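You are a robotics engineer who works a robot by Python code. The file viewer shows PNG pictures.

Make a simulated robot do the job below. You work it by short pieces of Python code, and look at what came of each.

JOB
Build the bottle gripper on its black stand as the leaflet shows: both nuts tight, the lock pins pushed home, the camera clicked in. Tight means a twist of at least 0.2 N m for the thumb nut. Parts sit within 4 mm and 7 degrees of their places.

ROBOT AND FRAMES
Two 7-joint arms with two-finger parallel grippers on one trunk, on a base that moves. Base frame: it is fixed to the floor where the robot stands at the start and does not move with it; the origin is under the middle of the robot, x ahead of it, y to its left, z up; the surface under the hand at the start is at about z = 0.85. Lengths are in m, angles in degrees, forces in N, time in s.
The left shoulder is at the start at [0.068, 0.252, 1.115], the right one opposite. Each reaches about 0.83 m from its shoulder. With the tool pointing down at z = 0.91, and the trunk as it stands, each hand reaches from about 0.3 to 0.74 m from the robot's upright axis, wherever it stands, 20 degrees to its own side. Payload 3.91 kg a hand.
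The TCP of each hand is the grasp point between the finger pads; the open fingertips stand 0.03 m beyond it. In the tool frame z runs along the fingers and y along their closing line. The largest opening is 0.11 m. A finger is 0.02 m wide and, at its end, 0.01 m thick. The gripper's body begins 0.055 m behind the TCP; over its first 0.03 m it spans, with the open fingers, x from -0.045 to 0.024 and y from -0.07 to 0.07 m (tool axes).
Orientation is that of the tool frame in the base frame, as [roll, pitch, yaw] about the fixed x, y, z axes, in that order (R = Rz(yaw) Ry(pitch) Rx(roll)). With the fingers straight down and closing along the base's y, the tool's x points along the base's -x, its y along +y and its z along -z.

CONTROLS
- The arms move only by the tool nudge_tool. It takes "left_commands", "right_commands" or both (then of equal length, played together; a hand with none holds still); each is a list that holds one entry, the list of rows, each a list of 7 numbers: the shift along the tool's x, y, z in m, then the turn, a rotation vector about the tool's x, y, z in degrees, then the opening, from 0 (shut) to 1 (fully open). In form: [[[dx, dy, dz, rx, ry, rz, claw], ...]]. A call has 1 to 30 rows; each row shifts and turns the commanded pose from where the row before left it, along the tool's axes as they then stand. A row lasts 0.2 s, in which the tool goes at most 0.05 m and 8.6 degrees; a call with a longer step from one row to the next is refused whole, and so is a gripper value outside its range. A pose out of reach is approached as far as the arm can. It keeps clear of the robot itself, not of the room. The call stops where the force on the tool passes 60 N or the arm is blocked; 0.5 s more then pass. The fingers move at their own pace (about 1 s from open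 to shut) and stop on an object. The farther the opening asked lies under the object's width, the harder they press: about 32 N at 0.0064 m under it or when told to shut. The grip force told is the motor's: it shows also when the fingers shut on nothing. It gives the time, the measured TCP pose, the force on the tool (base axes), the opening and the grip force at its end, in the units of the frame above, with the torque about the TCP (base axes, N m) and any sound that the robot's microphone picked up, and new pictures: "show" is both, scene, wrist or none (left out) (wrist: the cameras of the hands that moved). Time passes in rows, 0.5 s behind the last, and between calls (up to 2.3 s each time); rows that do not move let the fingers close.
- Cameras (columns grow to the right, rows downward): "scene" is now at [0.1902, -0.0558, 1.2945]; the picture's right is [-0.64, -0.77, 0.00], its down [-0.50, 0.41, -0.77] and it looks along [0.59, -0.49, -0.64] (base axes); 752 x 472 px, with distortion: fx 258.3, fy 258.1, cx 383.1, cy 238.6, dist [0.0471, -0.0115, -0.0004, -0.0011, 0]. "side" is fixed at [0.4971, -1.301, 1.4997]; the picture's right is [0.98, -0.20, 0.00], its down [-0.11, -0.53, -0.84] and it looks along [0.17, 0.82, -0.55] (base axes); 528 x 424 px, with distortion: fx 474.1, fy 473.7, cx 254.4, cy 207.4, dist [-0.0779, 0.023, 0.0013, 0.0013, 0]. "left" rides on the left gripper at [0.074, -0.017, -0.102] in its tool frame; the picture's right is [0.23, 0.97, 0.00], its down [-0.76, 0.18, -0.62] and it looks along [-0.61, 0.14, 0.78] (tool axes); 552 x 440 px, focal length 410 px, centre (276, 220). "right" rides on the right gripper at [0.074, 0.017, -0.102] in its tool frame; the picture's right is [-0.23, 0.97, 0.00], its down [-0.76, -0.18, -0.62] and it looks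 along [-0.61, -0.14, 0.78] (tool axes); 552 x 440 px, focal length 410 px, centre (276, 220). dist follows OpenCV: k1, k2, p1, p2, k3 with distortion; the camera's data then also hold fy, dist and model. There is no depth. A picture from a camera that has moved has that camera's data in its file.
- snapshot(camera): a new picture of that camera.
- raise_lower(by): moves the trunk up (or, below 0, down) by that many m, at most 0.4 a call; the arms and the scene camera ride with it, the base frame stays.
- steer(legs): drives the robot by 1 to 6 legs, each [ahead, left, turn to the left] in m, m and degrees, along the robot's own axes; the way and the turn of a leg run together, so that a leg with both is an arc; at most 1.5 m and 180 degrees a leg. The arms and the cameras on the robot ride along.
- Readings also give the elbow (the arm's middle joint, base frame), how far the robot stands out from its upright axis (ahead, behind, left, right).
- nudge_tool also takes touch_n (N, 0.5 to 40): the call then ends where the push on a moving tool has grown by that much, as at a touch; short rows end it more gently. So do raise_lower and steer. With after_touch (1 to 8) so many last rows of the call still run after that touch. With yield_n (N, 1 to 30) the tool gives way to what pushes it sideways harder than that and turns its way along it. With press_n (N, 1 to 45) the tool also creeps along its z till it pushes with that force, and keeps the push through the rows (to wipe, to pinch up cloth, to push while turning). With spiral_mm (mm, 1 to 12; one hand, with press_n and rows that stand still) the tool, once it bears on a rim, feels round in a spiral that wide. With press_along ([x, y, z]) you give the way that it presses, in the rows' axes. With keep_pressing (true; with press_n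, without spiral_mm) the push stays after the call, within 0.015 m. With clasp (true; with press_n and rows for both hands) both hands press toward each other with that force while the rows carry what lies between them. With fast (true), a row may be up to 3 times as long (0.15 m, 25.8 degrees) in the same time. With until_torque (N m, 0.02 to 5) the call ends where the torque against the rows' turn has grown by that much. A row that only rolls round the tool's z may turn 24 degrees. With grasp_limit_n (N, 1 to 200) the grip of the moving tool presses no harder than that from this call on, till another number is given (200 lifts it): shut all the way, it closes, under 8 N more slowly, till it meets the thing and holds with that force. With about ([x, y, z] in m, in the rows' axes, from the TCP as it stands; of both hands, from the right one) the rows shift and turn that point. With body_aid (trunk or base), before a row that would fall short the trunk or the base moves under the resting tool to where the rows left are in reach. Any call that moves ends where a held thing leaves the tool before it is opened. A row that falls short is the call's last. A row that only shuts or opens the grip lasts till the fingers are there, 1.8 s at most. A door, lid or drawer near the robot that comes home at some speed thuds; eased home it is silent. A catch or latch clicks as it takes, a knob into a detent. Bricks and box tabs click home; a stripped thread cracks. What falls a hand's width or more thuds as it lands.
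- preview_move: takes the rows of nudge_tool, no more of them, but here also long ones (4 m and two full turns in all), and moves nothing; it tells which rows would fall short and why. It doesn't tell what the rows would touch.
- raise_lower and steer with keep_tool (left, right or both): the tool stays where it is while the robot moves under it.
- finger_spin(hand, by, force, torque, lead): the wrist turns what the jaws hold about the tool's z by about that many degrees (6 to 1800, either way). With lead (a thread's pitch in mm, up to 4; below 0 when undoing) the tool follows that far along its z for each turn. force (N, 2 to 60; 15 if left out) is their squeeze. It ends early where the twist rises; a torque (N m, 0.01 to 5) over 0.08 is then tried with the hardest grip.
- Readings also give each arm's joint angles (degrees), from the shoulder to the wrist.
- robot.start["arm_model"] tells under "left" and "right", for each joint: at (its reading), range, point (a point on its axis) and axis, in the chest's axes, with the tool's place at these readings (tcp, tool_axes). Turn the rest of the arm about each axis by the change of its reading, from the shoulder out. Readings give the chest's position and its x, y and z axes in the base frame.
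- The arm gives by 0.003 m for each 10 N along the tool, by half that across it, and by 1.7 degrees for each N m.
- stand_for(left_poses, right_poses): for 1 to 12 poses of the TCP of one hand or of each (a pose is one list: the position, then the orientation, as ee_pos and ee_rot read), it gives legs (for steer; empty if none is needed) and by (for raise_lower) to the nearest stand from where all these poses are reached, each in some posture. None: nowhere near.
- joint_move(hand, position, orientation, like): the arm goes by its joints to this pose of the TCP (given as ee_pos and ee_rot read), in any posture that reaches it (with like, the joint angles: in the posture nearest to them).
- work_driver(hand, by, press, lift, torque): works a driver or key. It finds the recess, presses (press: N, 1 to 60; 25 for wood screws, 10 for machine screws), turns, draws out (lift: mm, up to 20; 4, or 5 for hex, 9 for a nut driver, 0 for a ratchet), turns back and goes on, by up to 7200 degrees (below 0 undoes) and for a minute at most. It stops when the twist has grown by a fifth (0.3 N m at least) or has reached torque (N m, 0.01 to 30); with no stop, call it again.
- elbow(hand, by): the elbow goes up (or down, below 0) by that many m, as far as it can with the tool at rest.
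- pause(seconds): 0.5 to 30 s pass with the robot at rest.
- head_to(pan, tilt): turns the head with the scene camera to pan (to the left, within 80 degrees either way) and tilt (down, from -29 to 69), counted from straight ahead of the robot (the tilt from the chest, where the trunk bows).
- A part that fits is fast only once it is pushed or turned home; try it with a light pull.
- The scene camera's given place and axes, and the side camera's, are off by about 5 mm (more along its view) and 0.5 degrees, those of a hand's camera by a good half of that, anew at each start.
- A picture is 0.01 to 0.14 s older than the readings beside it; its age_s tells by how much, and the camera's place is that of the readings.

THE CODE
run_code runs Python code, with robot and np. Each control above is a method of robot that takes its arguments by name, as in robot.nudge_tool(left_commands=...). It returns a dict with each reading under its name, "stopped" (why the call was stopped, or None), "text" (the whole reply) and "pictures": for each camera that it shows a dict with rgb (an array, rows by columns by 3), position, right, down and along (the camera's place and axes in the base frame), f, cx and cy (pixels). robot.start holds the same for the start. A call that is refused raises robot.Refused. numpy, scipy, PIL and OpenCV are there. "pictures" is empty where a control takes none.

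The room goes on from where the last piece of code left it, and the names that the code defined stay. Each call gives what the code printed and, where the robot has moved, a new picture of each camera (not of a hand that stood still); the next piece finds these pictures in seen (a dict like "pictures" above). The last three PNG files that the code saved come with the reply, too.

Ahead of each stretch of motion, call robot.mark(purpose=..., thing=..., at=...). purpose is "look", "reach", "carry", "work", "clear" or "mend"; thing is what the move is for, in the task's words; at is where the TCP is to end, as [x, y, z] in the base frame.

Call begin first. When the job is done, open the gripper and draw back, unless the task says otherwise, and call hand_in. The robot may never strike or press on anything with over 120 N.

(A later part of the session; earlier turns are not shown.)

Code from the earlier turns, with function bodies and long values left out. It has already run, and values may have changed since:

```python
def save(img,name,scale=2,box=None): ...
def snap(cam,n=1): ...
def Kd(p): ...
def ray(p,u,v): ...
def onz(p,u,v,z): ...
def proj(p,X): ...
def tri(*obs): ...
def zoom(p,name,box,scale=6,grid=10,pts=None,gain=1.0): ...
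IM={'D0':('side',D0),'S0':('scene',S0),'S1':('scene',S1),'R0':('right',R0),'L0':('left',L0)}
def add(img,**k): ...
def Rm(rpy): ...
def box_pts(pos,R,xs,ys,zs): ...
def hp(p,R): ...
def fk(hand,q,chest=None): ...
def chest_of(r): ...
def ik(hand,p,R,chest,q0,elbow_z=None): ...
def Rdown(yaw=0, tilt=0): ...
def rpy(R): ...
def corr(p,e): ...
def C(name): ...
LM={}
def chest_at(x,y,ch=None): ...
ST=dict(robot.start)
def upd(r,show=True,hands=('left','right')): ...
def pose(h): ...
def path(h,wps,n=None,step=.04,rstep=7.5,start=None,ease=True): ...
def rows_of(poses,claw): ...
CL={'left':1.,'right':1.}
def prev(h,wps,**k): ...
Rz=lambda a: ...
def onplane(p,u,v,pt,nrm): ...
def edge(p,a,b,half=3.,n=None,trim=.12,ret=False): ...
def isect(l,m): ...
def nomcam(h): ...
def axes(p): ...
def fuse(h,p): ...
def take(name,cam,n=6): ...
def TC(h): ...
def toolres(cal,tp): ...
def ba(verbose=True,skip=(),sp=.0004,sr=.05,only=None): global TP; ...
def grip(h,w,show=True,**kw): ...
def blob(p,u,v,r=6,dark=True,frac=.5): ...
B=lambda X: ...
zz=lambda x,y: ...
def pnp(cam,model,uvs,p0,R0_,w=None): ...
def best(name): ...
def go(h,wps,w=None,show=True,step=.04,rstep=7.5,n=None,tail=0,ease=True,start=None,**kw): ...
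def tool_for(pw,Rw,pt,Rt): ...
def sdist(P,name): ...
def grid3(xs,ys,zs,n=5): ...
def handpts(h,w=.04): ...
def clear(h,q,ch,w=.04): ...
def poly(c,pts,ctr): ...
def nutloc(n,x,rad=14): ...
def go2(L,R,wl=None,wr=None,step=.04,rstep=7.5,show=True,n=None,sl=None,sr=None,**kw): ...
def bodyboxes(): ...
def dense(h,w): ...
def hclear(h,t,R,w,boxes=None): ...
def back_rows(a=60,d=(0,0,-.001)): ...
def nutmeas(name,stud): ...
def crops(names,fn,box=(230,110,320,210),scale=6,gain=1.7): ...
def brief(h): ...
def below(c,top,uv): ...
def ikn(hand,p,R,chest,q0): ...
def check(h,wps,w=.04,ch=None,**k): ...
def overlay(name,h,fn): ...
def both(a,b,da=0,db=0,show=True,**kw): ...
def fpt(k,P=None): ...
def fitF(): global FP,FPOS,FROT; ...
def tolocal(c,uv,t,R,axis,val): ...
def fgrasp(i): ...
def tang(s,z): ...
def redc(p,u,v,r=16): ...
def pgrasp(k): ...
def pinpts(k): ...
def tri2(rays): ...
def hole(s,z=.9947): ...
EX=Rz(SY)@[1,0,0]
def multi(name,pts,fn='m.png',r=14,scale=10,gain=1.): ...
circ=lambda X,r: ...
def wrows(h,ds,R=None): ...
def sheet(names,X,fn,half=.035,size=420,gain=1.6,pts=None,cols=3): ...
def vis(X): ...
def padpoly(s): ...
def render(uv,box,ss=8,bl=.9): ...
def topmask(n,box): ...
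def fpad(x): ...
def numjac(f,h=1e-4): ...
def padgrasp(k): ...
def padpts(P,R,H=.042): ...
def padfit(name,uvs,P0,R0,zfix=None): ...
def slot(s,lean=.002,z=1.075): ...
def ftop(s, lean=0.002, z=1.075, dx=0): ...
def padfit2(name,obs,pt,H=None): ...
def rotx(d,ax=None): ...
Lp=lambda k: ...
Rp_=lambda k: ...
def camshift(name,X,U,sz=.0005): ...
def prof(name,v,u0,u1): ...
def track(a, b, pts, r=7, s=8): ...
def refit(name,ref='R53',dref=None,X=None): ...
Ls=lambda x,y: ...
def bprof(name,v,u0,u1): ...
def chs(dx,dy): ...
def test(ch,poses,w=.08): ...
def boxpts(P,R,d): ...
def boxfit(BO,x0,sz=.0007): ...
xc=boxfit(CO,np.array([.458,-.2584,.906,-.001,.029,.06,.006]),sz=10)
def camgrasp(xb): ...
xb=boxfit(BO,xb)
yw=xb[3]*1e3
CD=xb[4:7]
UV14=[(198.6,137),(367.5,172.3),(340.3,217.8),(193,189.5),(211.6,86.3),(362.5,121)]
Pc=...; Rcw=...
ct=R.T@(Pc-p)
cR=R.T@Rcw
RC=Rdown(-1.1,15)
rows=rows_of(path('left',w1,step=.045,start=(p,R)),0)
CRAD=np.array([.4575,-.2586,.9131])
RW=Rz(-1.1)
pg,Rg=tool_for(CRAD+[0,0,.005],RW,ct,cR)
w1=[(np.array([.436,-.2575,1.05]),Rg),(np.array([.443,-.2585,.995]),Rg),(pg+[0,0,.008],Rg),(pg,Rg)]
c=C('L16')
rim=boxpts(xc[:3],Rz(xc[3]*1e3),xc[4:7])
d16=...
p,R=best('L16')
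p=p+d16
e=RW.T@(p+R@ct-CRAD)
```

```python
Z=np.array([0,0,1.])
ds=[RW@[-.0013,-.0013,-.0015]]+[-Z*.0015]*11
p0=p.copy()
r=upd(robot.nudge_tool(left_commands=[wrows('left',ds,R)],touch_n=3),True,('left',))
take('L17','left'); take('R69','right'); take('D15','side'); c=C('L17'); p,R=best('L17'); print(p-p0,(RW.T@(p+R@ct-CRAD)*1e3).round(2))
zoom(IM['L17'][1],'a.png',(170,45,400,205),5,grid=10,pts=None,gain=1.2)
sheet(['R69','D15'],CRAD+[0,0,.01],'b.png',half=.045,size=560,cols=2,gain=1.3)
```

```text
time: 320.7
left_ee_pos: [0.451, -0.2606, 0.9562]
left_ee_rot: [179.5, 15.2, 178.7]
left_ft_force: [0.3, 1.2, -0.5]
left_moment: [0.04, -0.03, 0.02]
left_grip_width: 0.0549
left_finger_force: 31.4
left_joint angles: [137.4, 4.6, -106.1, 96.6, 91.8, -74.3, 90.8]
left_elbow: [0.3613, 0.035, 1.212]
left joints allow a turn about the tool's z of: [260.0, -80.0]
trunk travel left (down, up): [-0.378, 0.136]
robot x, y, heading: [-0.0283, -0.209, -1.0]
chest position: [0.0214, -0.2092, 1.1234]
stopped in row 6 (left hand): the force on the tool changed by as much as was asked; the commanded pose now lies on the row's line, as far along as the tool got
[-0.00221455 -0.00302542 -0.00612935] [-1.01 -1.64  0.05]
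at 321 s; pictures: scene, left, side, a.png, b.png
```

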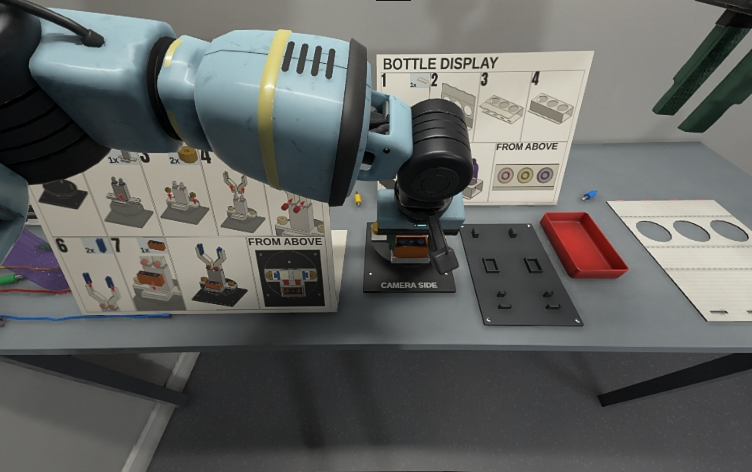

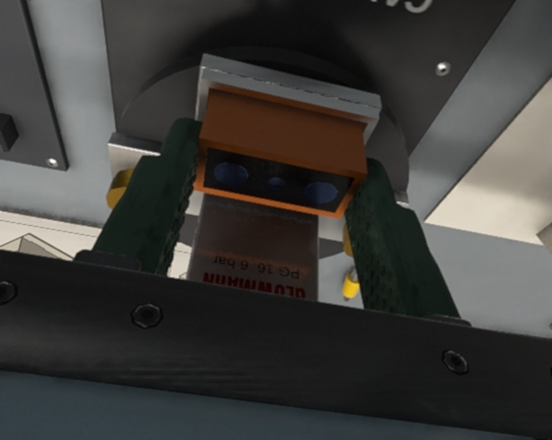

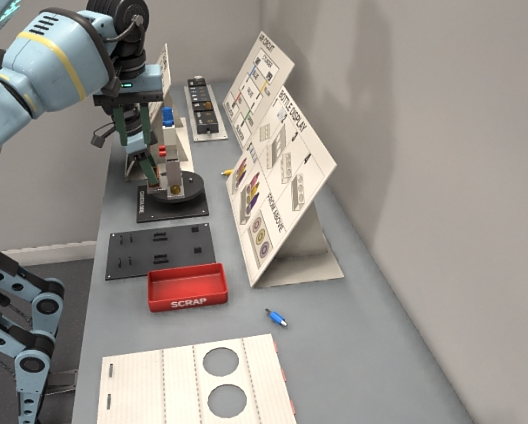

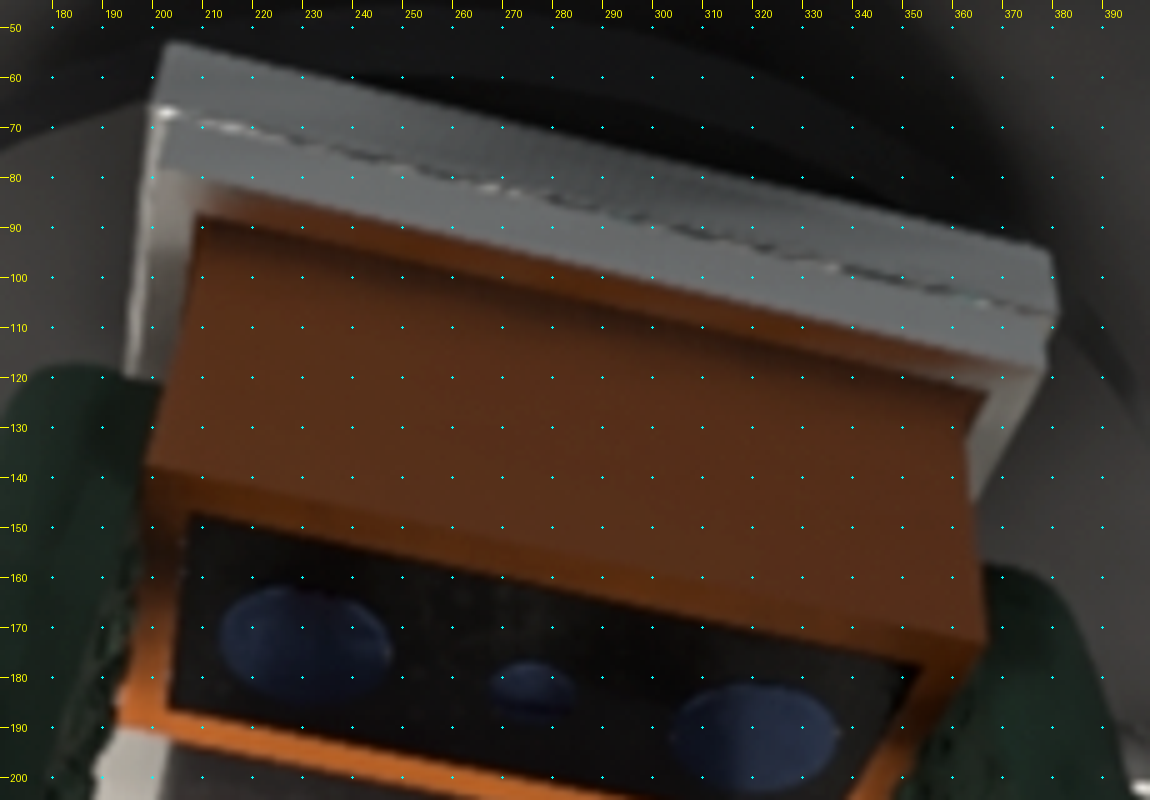

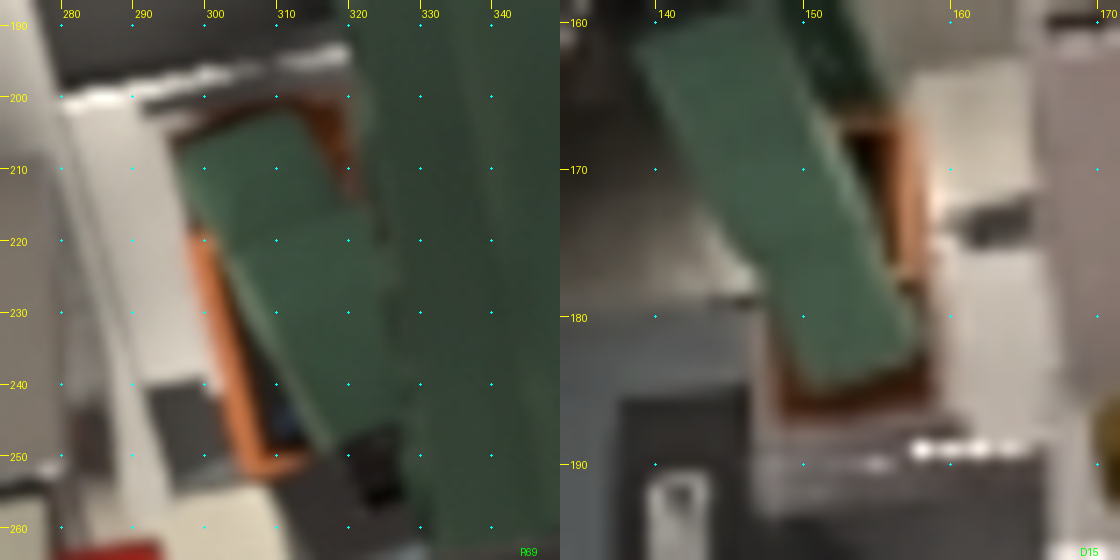

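```python
robot.mark(purpose='work',thing='camera',at=(p-Z*.005).round(4).tolist())
p17=p.copy()
ds=[RW@[0,.0004,0]]+[[0,0,0]]*7
r=upd(robot.nudge_tool(left_commands=[wrows('left',ds,R)],press_n=20,press_along=(R.T@-Z).tolist()),True,('left',))
take('L18','left'); take('R70','right'); take('D16','side'); c=C('L18'); p,R=best('L18'); print(p-p17,(RW.T@(p+R@ct-CRAD)*1e3).round(2))
print([l for l in r['text'].split('\n') if 'sound' in l.lower() or 'click' in l.lower() or 'hear' in l.lower()])
zoom(IM['L18'][1],'a.png',(170,45,400,225),5,grid=10,pts=UV14,gain=1.2)
sheet(['R70','D16'],CRAD+[0,0,.01],'b.png',half=.045,size=560,cols=2,gain=1.3)
```

```text
time: 322.6
left_ee_pos: [0.4513, -0.2571, 0.9522]
left_ee_rot: [179.9, 15.5, 178.8]
left_ft_force: [2.2, 1.3, 19.0]
left_mean force: [2.7, 2.01, 18.03]
left_moment: [0.13, 0.08, -0.01]
left_grip_width: 0.0549
left_finger_force: 32.1
left_joint angles: [136.9, 4.9, -106.1, 96.9, 90.8, -73.9, 91.2]
left_elbow: [0.3654, 0.0373, 1.2095]
left joints allow a turn about the tool's z of: [260.0, -80.0]
trunk travel left (down, up): [-0.378, 0.136]
robot x, y, heading: [-0.0283, -0.2091, -1.0]
chest position: [0.0208, -0.2083, 1.124]
heard: snap
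[-2.79912659e-05  2.32987981e-03 -4.37489625e-03] [-0.82  0.38 -4.29]
['heard: snap']
at 323 s; pictures: scene, side, a.png, b.png
```

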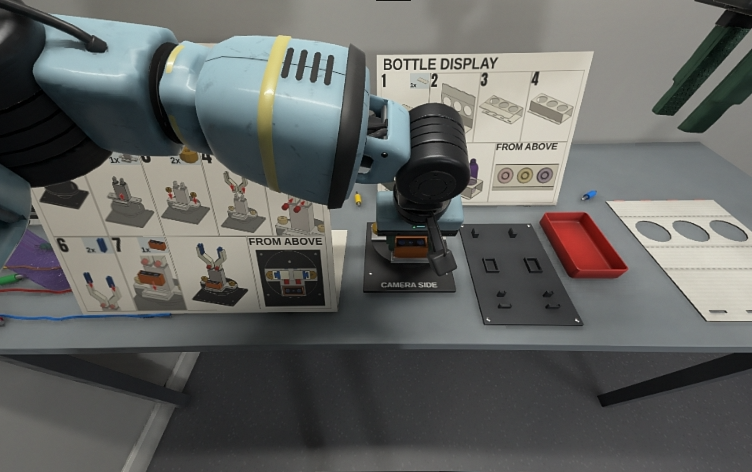

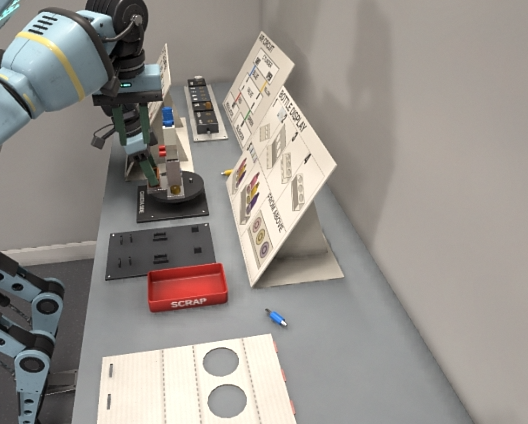

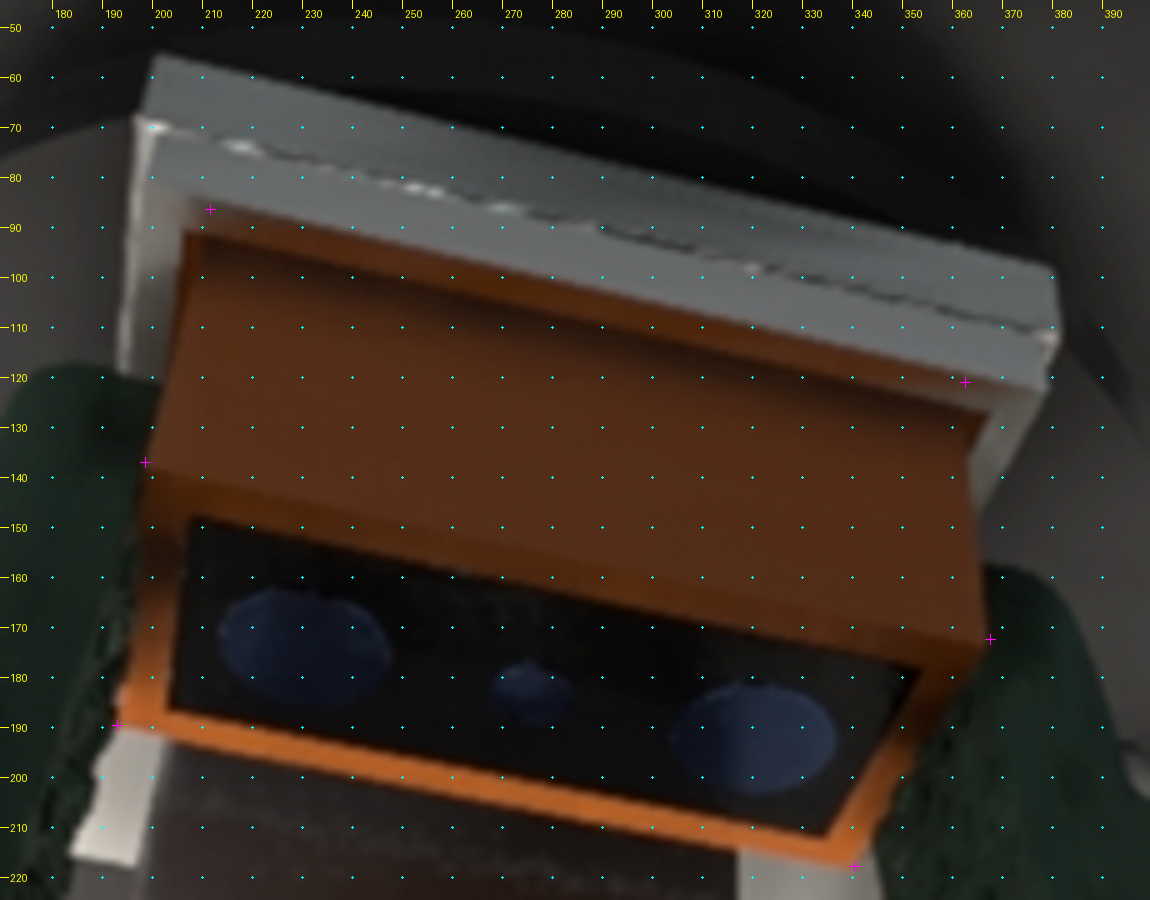

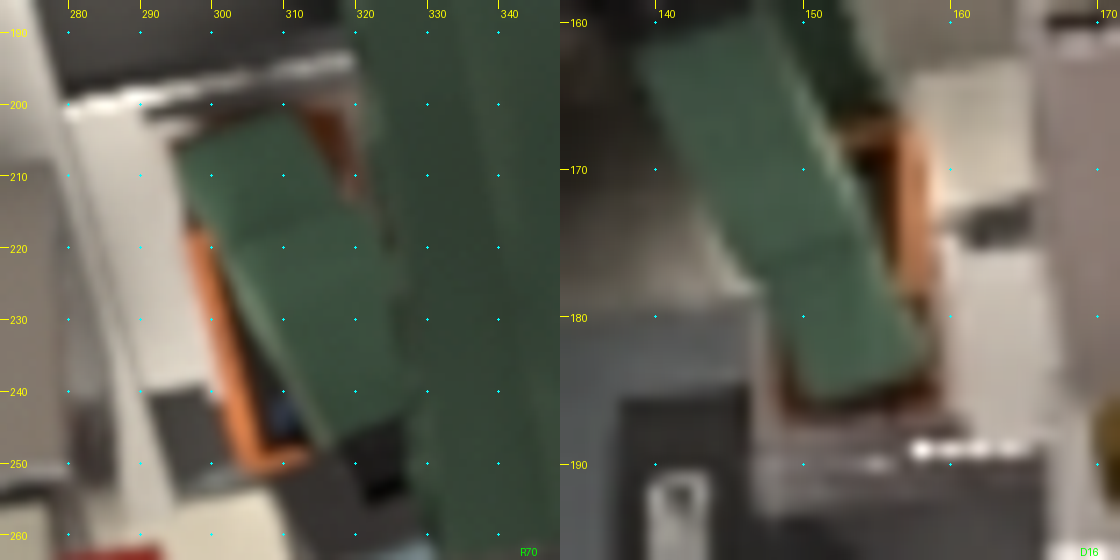

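```python
p18=p.copy()
r=upd(robot.nudge_tool(left_commands=[wrows('left',[Z*.0025]*2+[Z*.002]+[[0,0,0]]*3,R)]),False,('left',)); brief('left'); print(r.get('left_mean force'),[l for l in r['text'].split('\n') if 'heard' in l])
fz=r['left_mean force'][2]
if fz>-2.5:
    k=(19.3-fz)/7.; up=min(.004,(fz+4)/k/1000); print(k,up)
    r=upd(robot.nudge_tool(left_commands=[wrows('left',[Z*up/2]*2+[[0,0,0]]*3,R)]),False,('left',)); brief('left'); print(r.get('left_mean force'),[l for l in r['text'].split('\n') if 'heard' in l])
take('L19','left'); print(best('L19')[0]-p18)
crops(['L17','L18','L19'],'a.png',(180,45,260,205),5,1.3)
```

```text
323.8 [0.4514, -0.2571, 0.9522] [180.0, 15.5, 178.7] F [0.4, 1.6, 6.1] M [0.04, -0.09, 0.0] 0.0549 31.9 None []
[0.11, 0.67, 5.78] []
1.9314285714285713 0.004
324.9 [0.4514, -0.2571, 0.9522] [180.0, 15.4, 178.7] F [-0.8, -0.2, -3.4] M [-0.04, -0.07, -0.05] 0.0549 31.7 None []
[-0.79, 0.42, -3.12] []
[ 1.34798844e-04 -8.74039914e-05  9.21753617e-07]
at 325 s; pictures: scene, side, a.png
```

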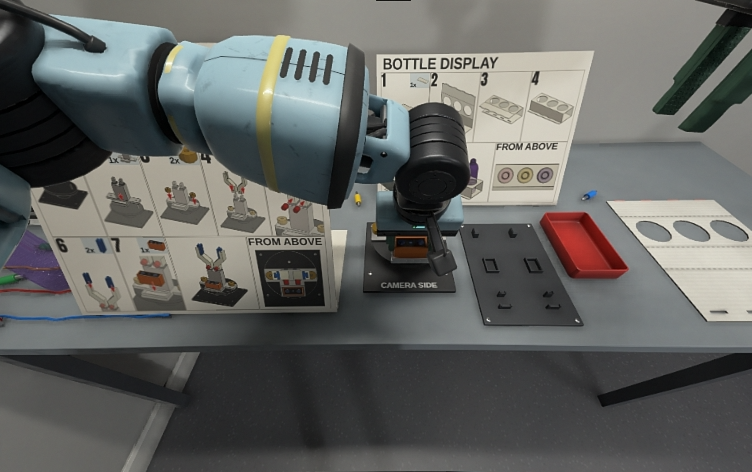

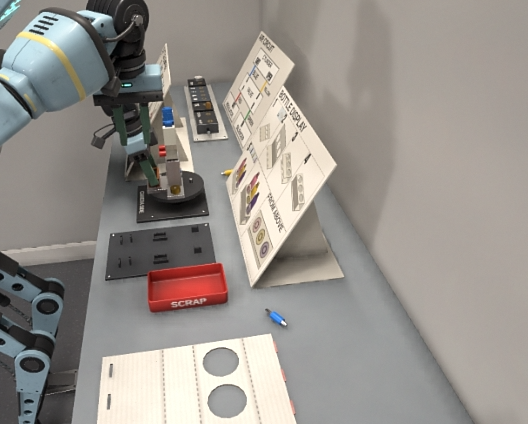

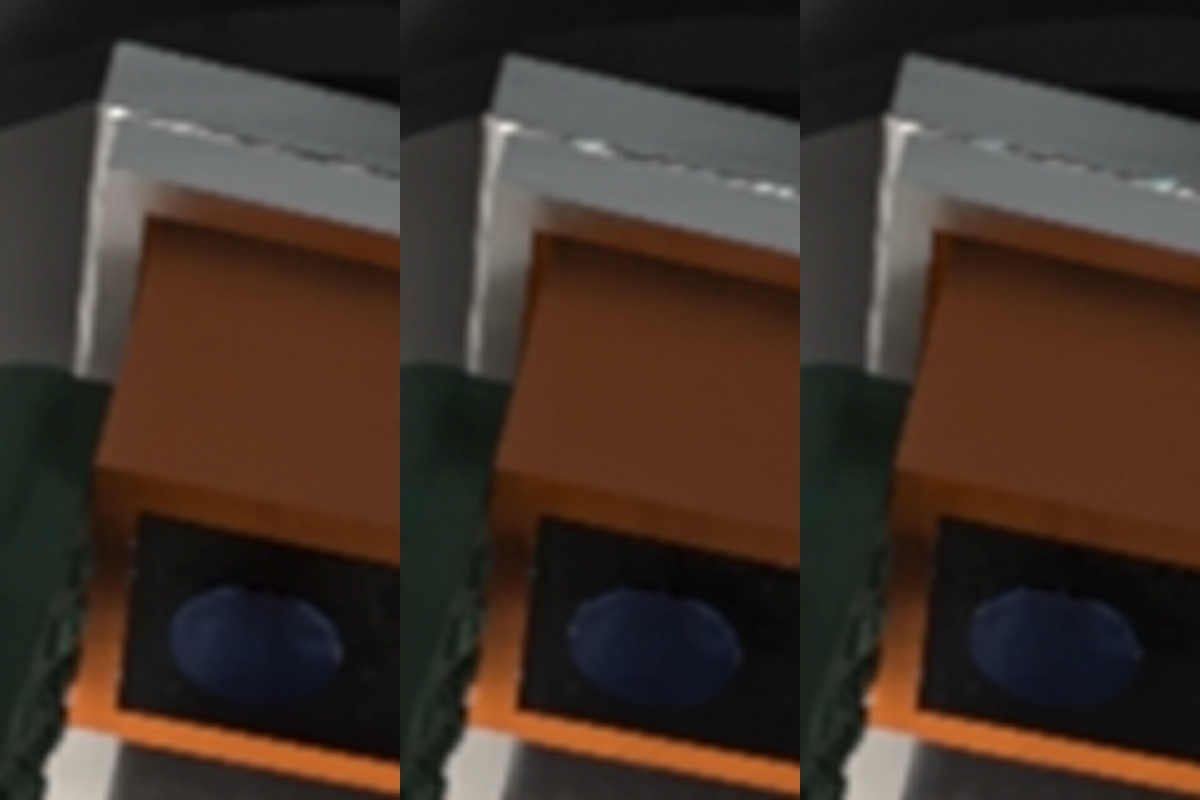

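```python
p,R=best('L19'); pe=np.array([.385,-.255,1.06])
robot.mark(purpose='clear',thing='camera',at=pe.tolist())
CL['left']=.08/.11
w1=[(p-R[:,2]*.022+[-.003,0,0],R),(pe,Rdown(-1,12))]
rows=[[0,0,0,0,0,0,CL['left']]]+rows_of(path('left',w1,start=(p,R),step=.035),CL['left'])
pv=robot.preview_move(left_commands=[rows])['text']; print(pv)
if 'every row' in pv:
    r=upd(robot.nudge_tool(left_commands=[rows]),True,('left',))
take('L20','left'); take('R71','right'); take('D17','side',10); take('S22','scene',10)
zoom(IM['L20'][1],'a.png',(0,0,552,330),2.2,grid=50,gain=1.2)
zoom(IM['S22'][1],'b.png',(350,130,470,300),6,grid=20,gain=1.3)
crops(['D0','D17'],'c.png',(90,20,400,424),2.2,1.1)
```

```text
every row is in reach
time: 327.2
left_ee_pos: [0.3858, -0.2539, 1.0628]
left_ee_rot: [180.0, 11.9, 178.9]
left_ft_force: [-0.1, -0.6, -0.3]
left_moment: [0.02, 0.0, 0.0]
left_grip_width: 0.0796
left_finger_force: 0.1
left_joint angles: [146.7, 7.8, -94.5, 103.2, 105.2, -84.3, 93.6]
left_elbow: [0.3373, 0.0543, 1.2706]
left joints allow a turn about the tool's z of: [260.0, -80.0]
trunk travel left (down, up): [-0.378, 0.136]
robot x, y, heading: [-0.0283, -0.209, -1.0]
chest position: [0.0215, -0.2083, 1.1239]
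at 327 s; pictures: scene, left, side, a.png, b.png, c.png
```

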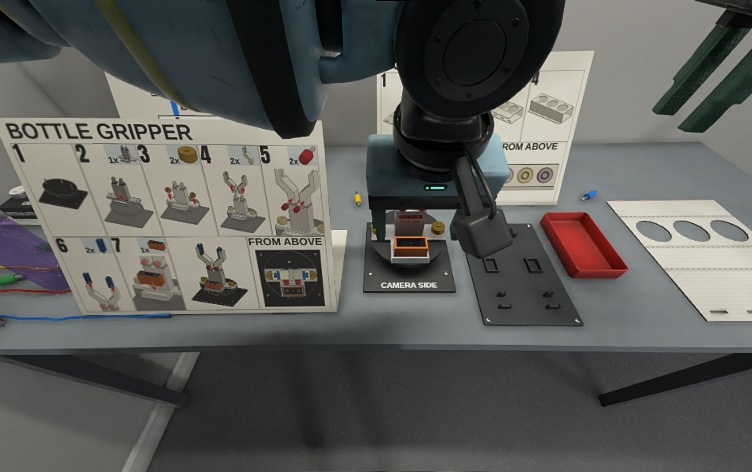

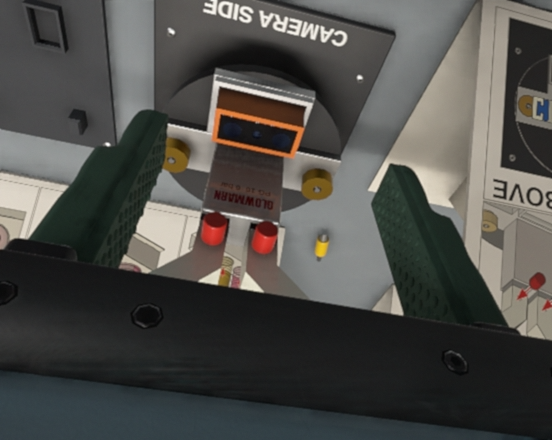

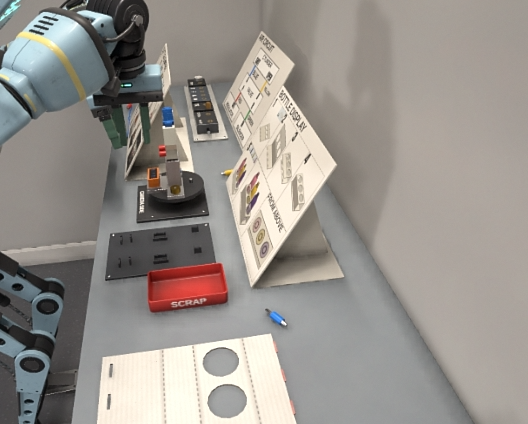

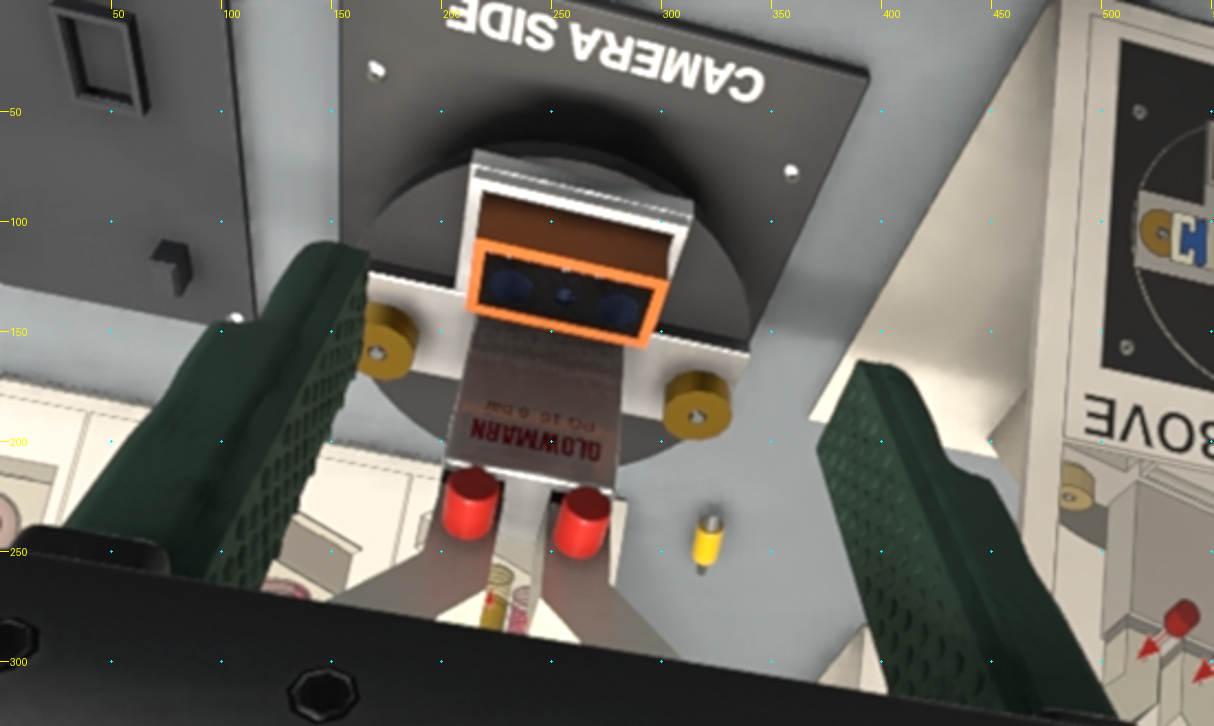

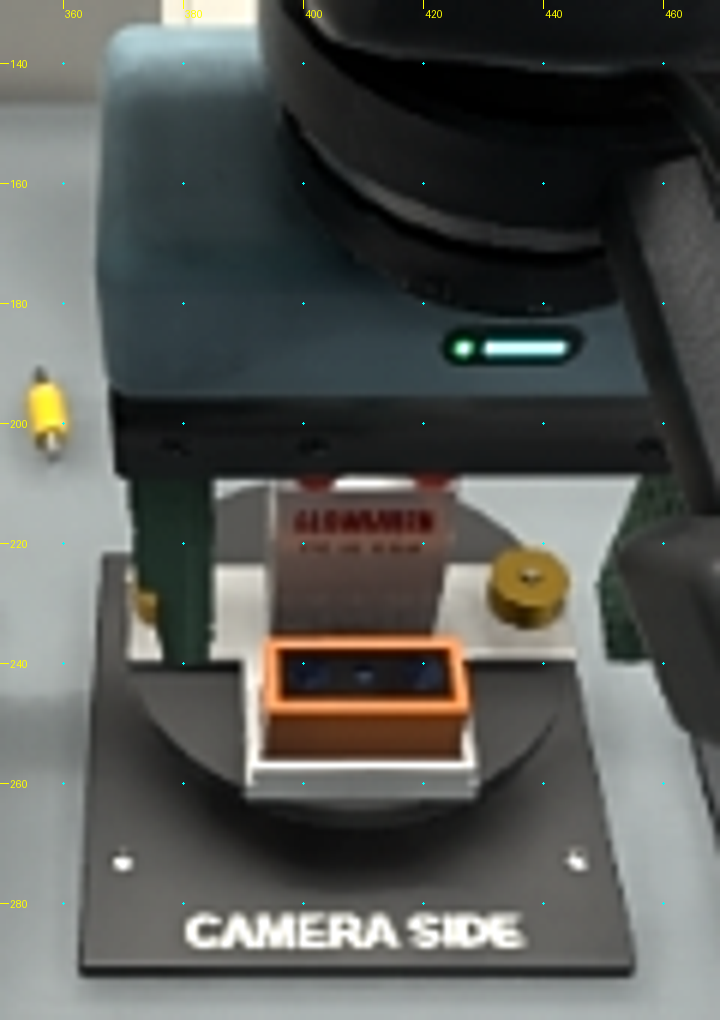

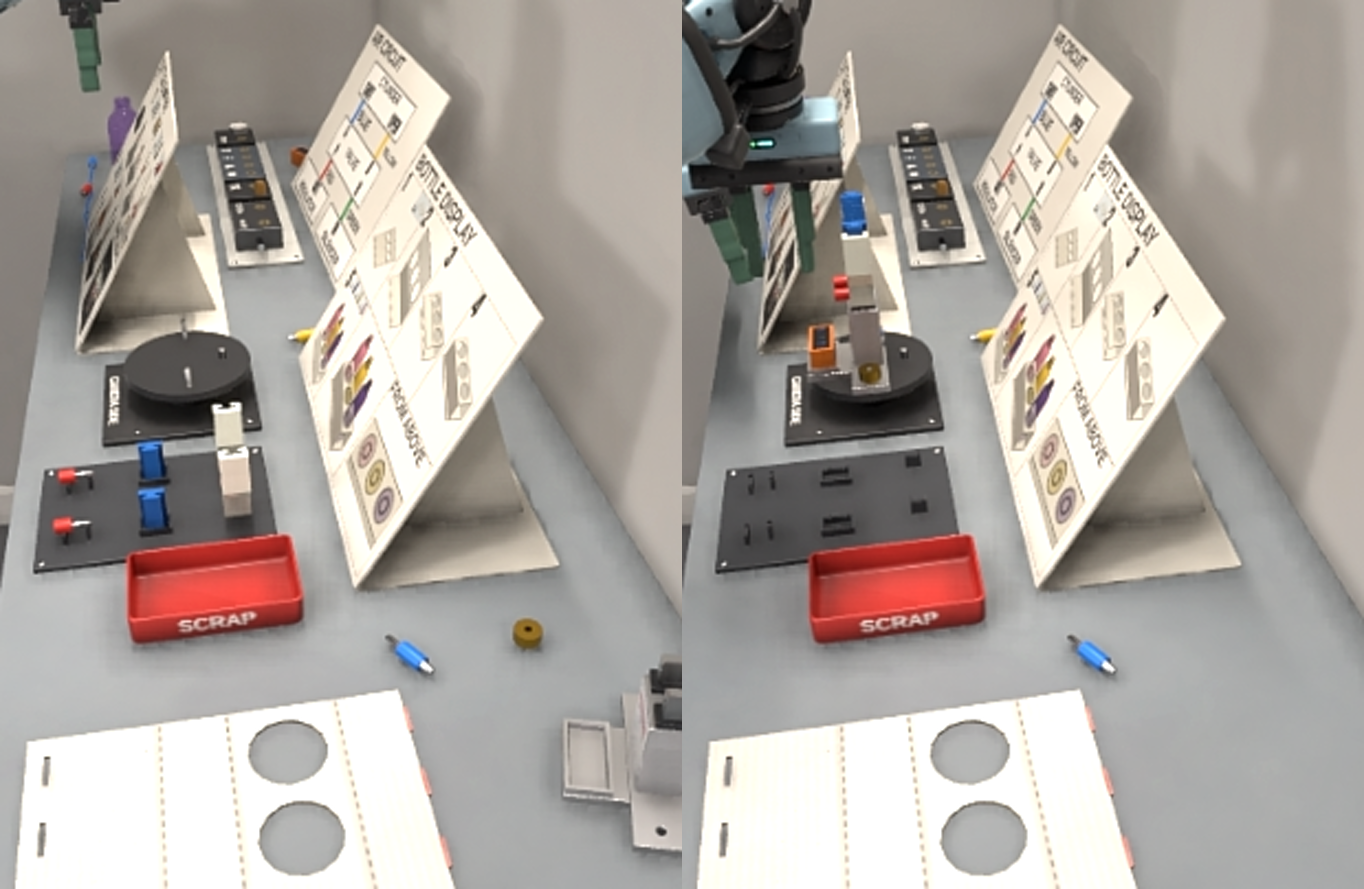

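```python
crops(['D9','D13','D17'],'a.png',(140,95,190,205),8,1.15)
c=C('L20')
zoom(IM['L20'][1],'b.png',(165,55,345,275),5,grid=20,gain=1.2,pts=proj(c,pinpts(hole(1,.9943)-EX*.008)+pinpts(hole(-1,.9943)-EX*.008)+list(boxpts(CRAD-[0,0,.005],RW,CD)[:4])+[LM['studL'],LM['studR']]))
for n in('D9','D13','D17'): print(n,redc(IM[n][1],162,150,10))
crops(['S20','S21'],'c.png',(0,150,200,420),2.8,1.4)
```

```text
D9 (161.78, 150.48)
D13 (161.68, 150.86)
D17 (161.79, 150.3)
at 327 s; pictures: a.png, b.png, c.png
```

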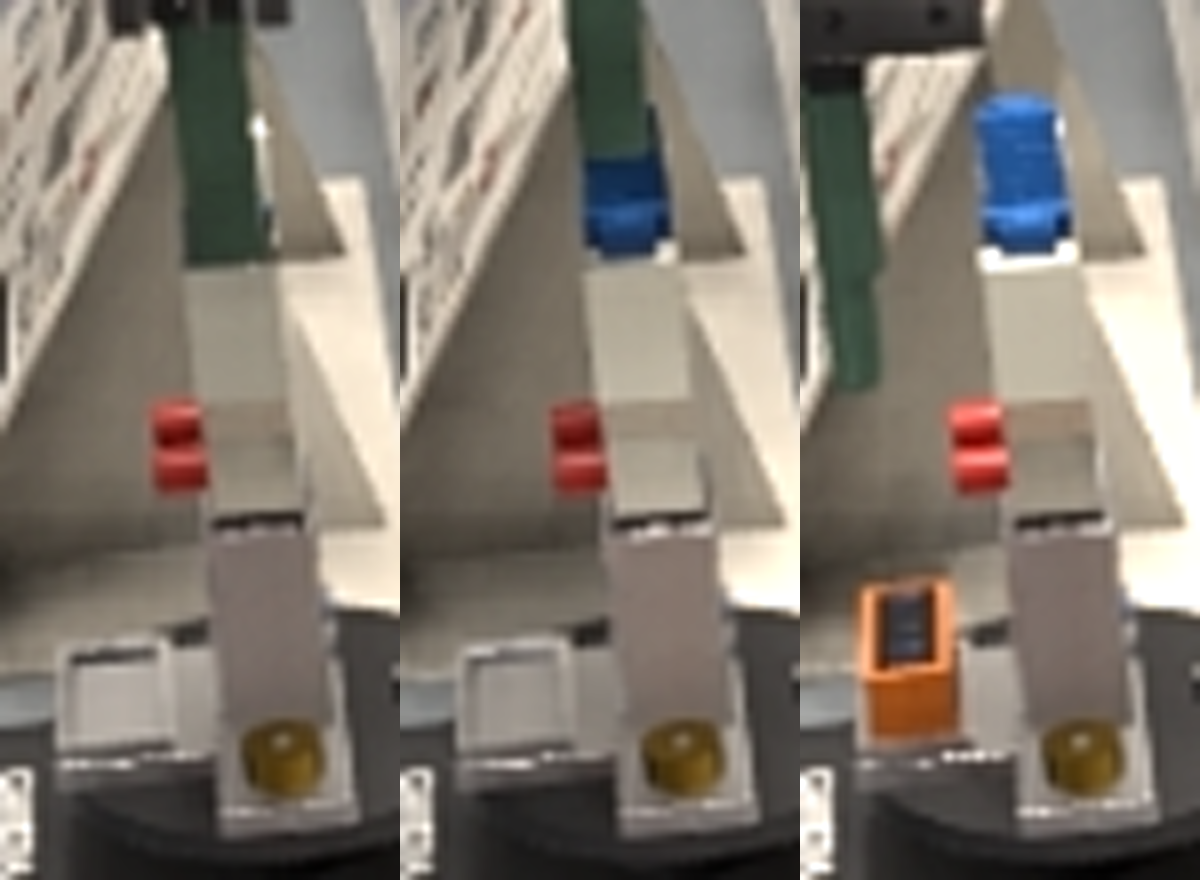

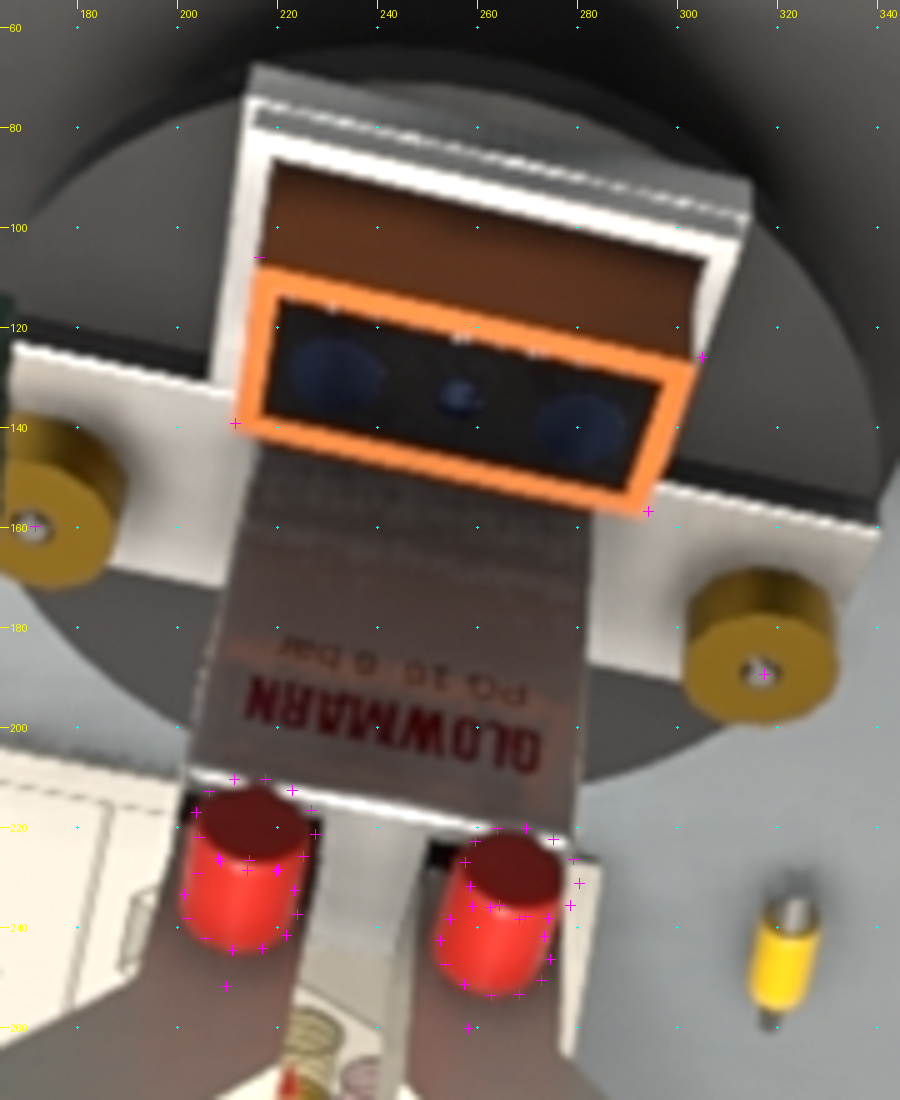

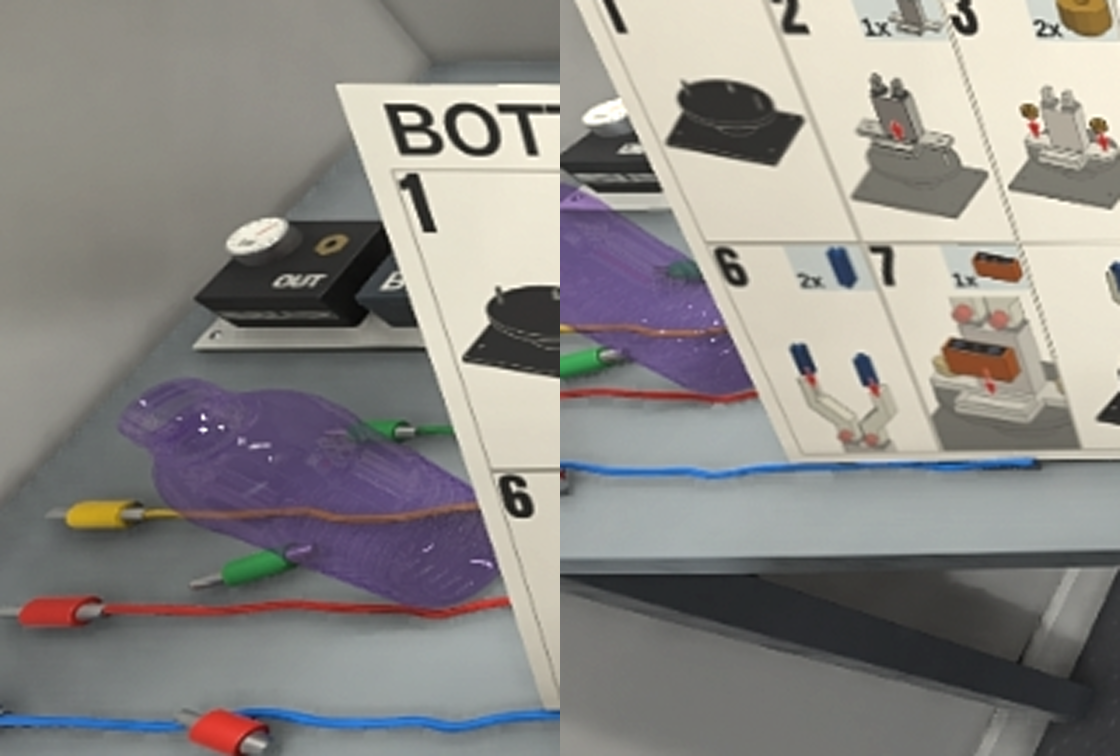

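Request:
hand_in()

```text
Handed in.
```

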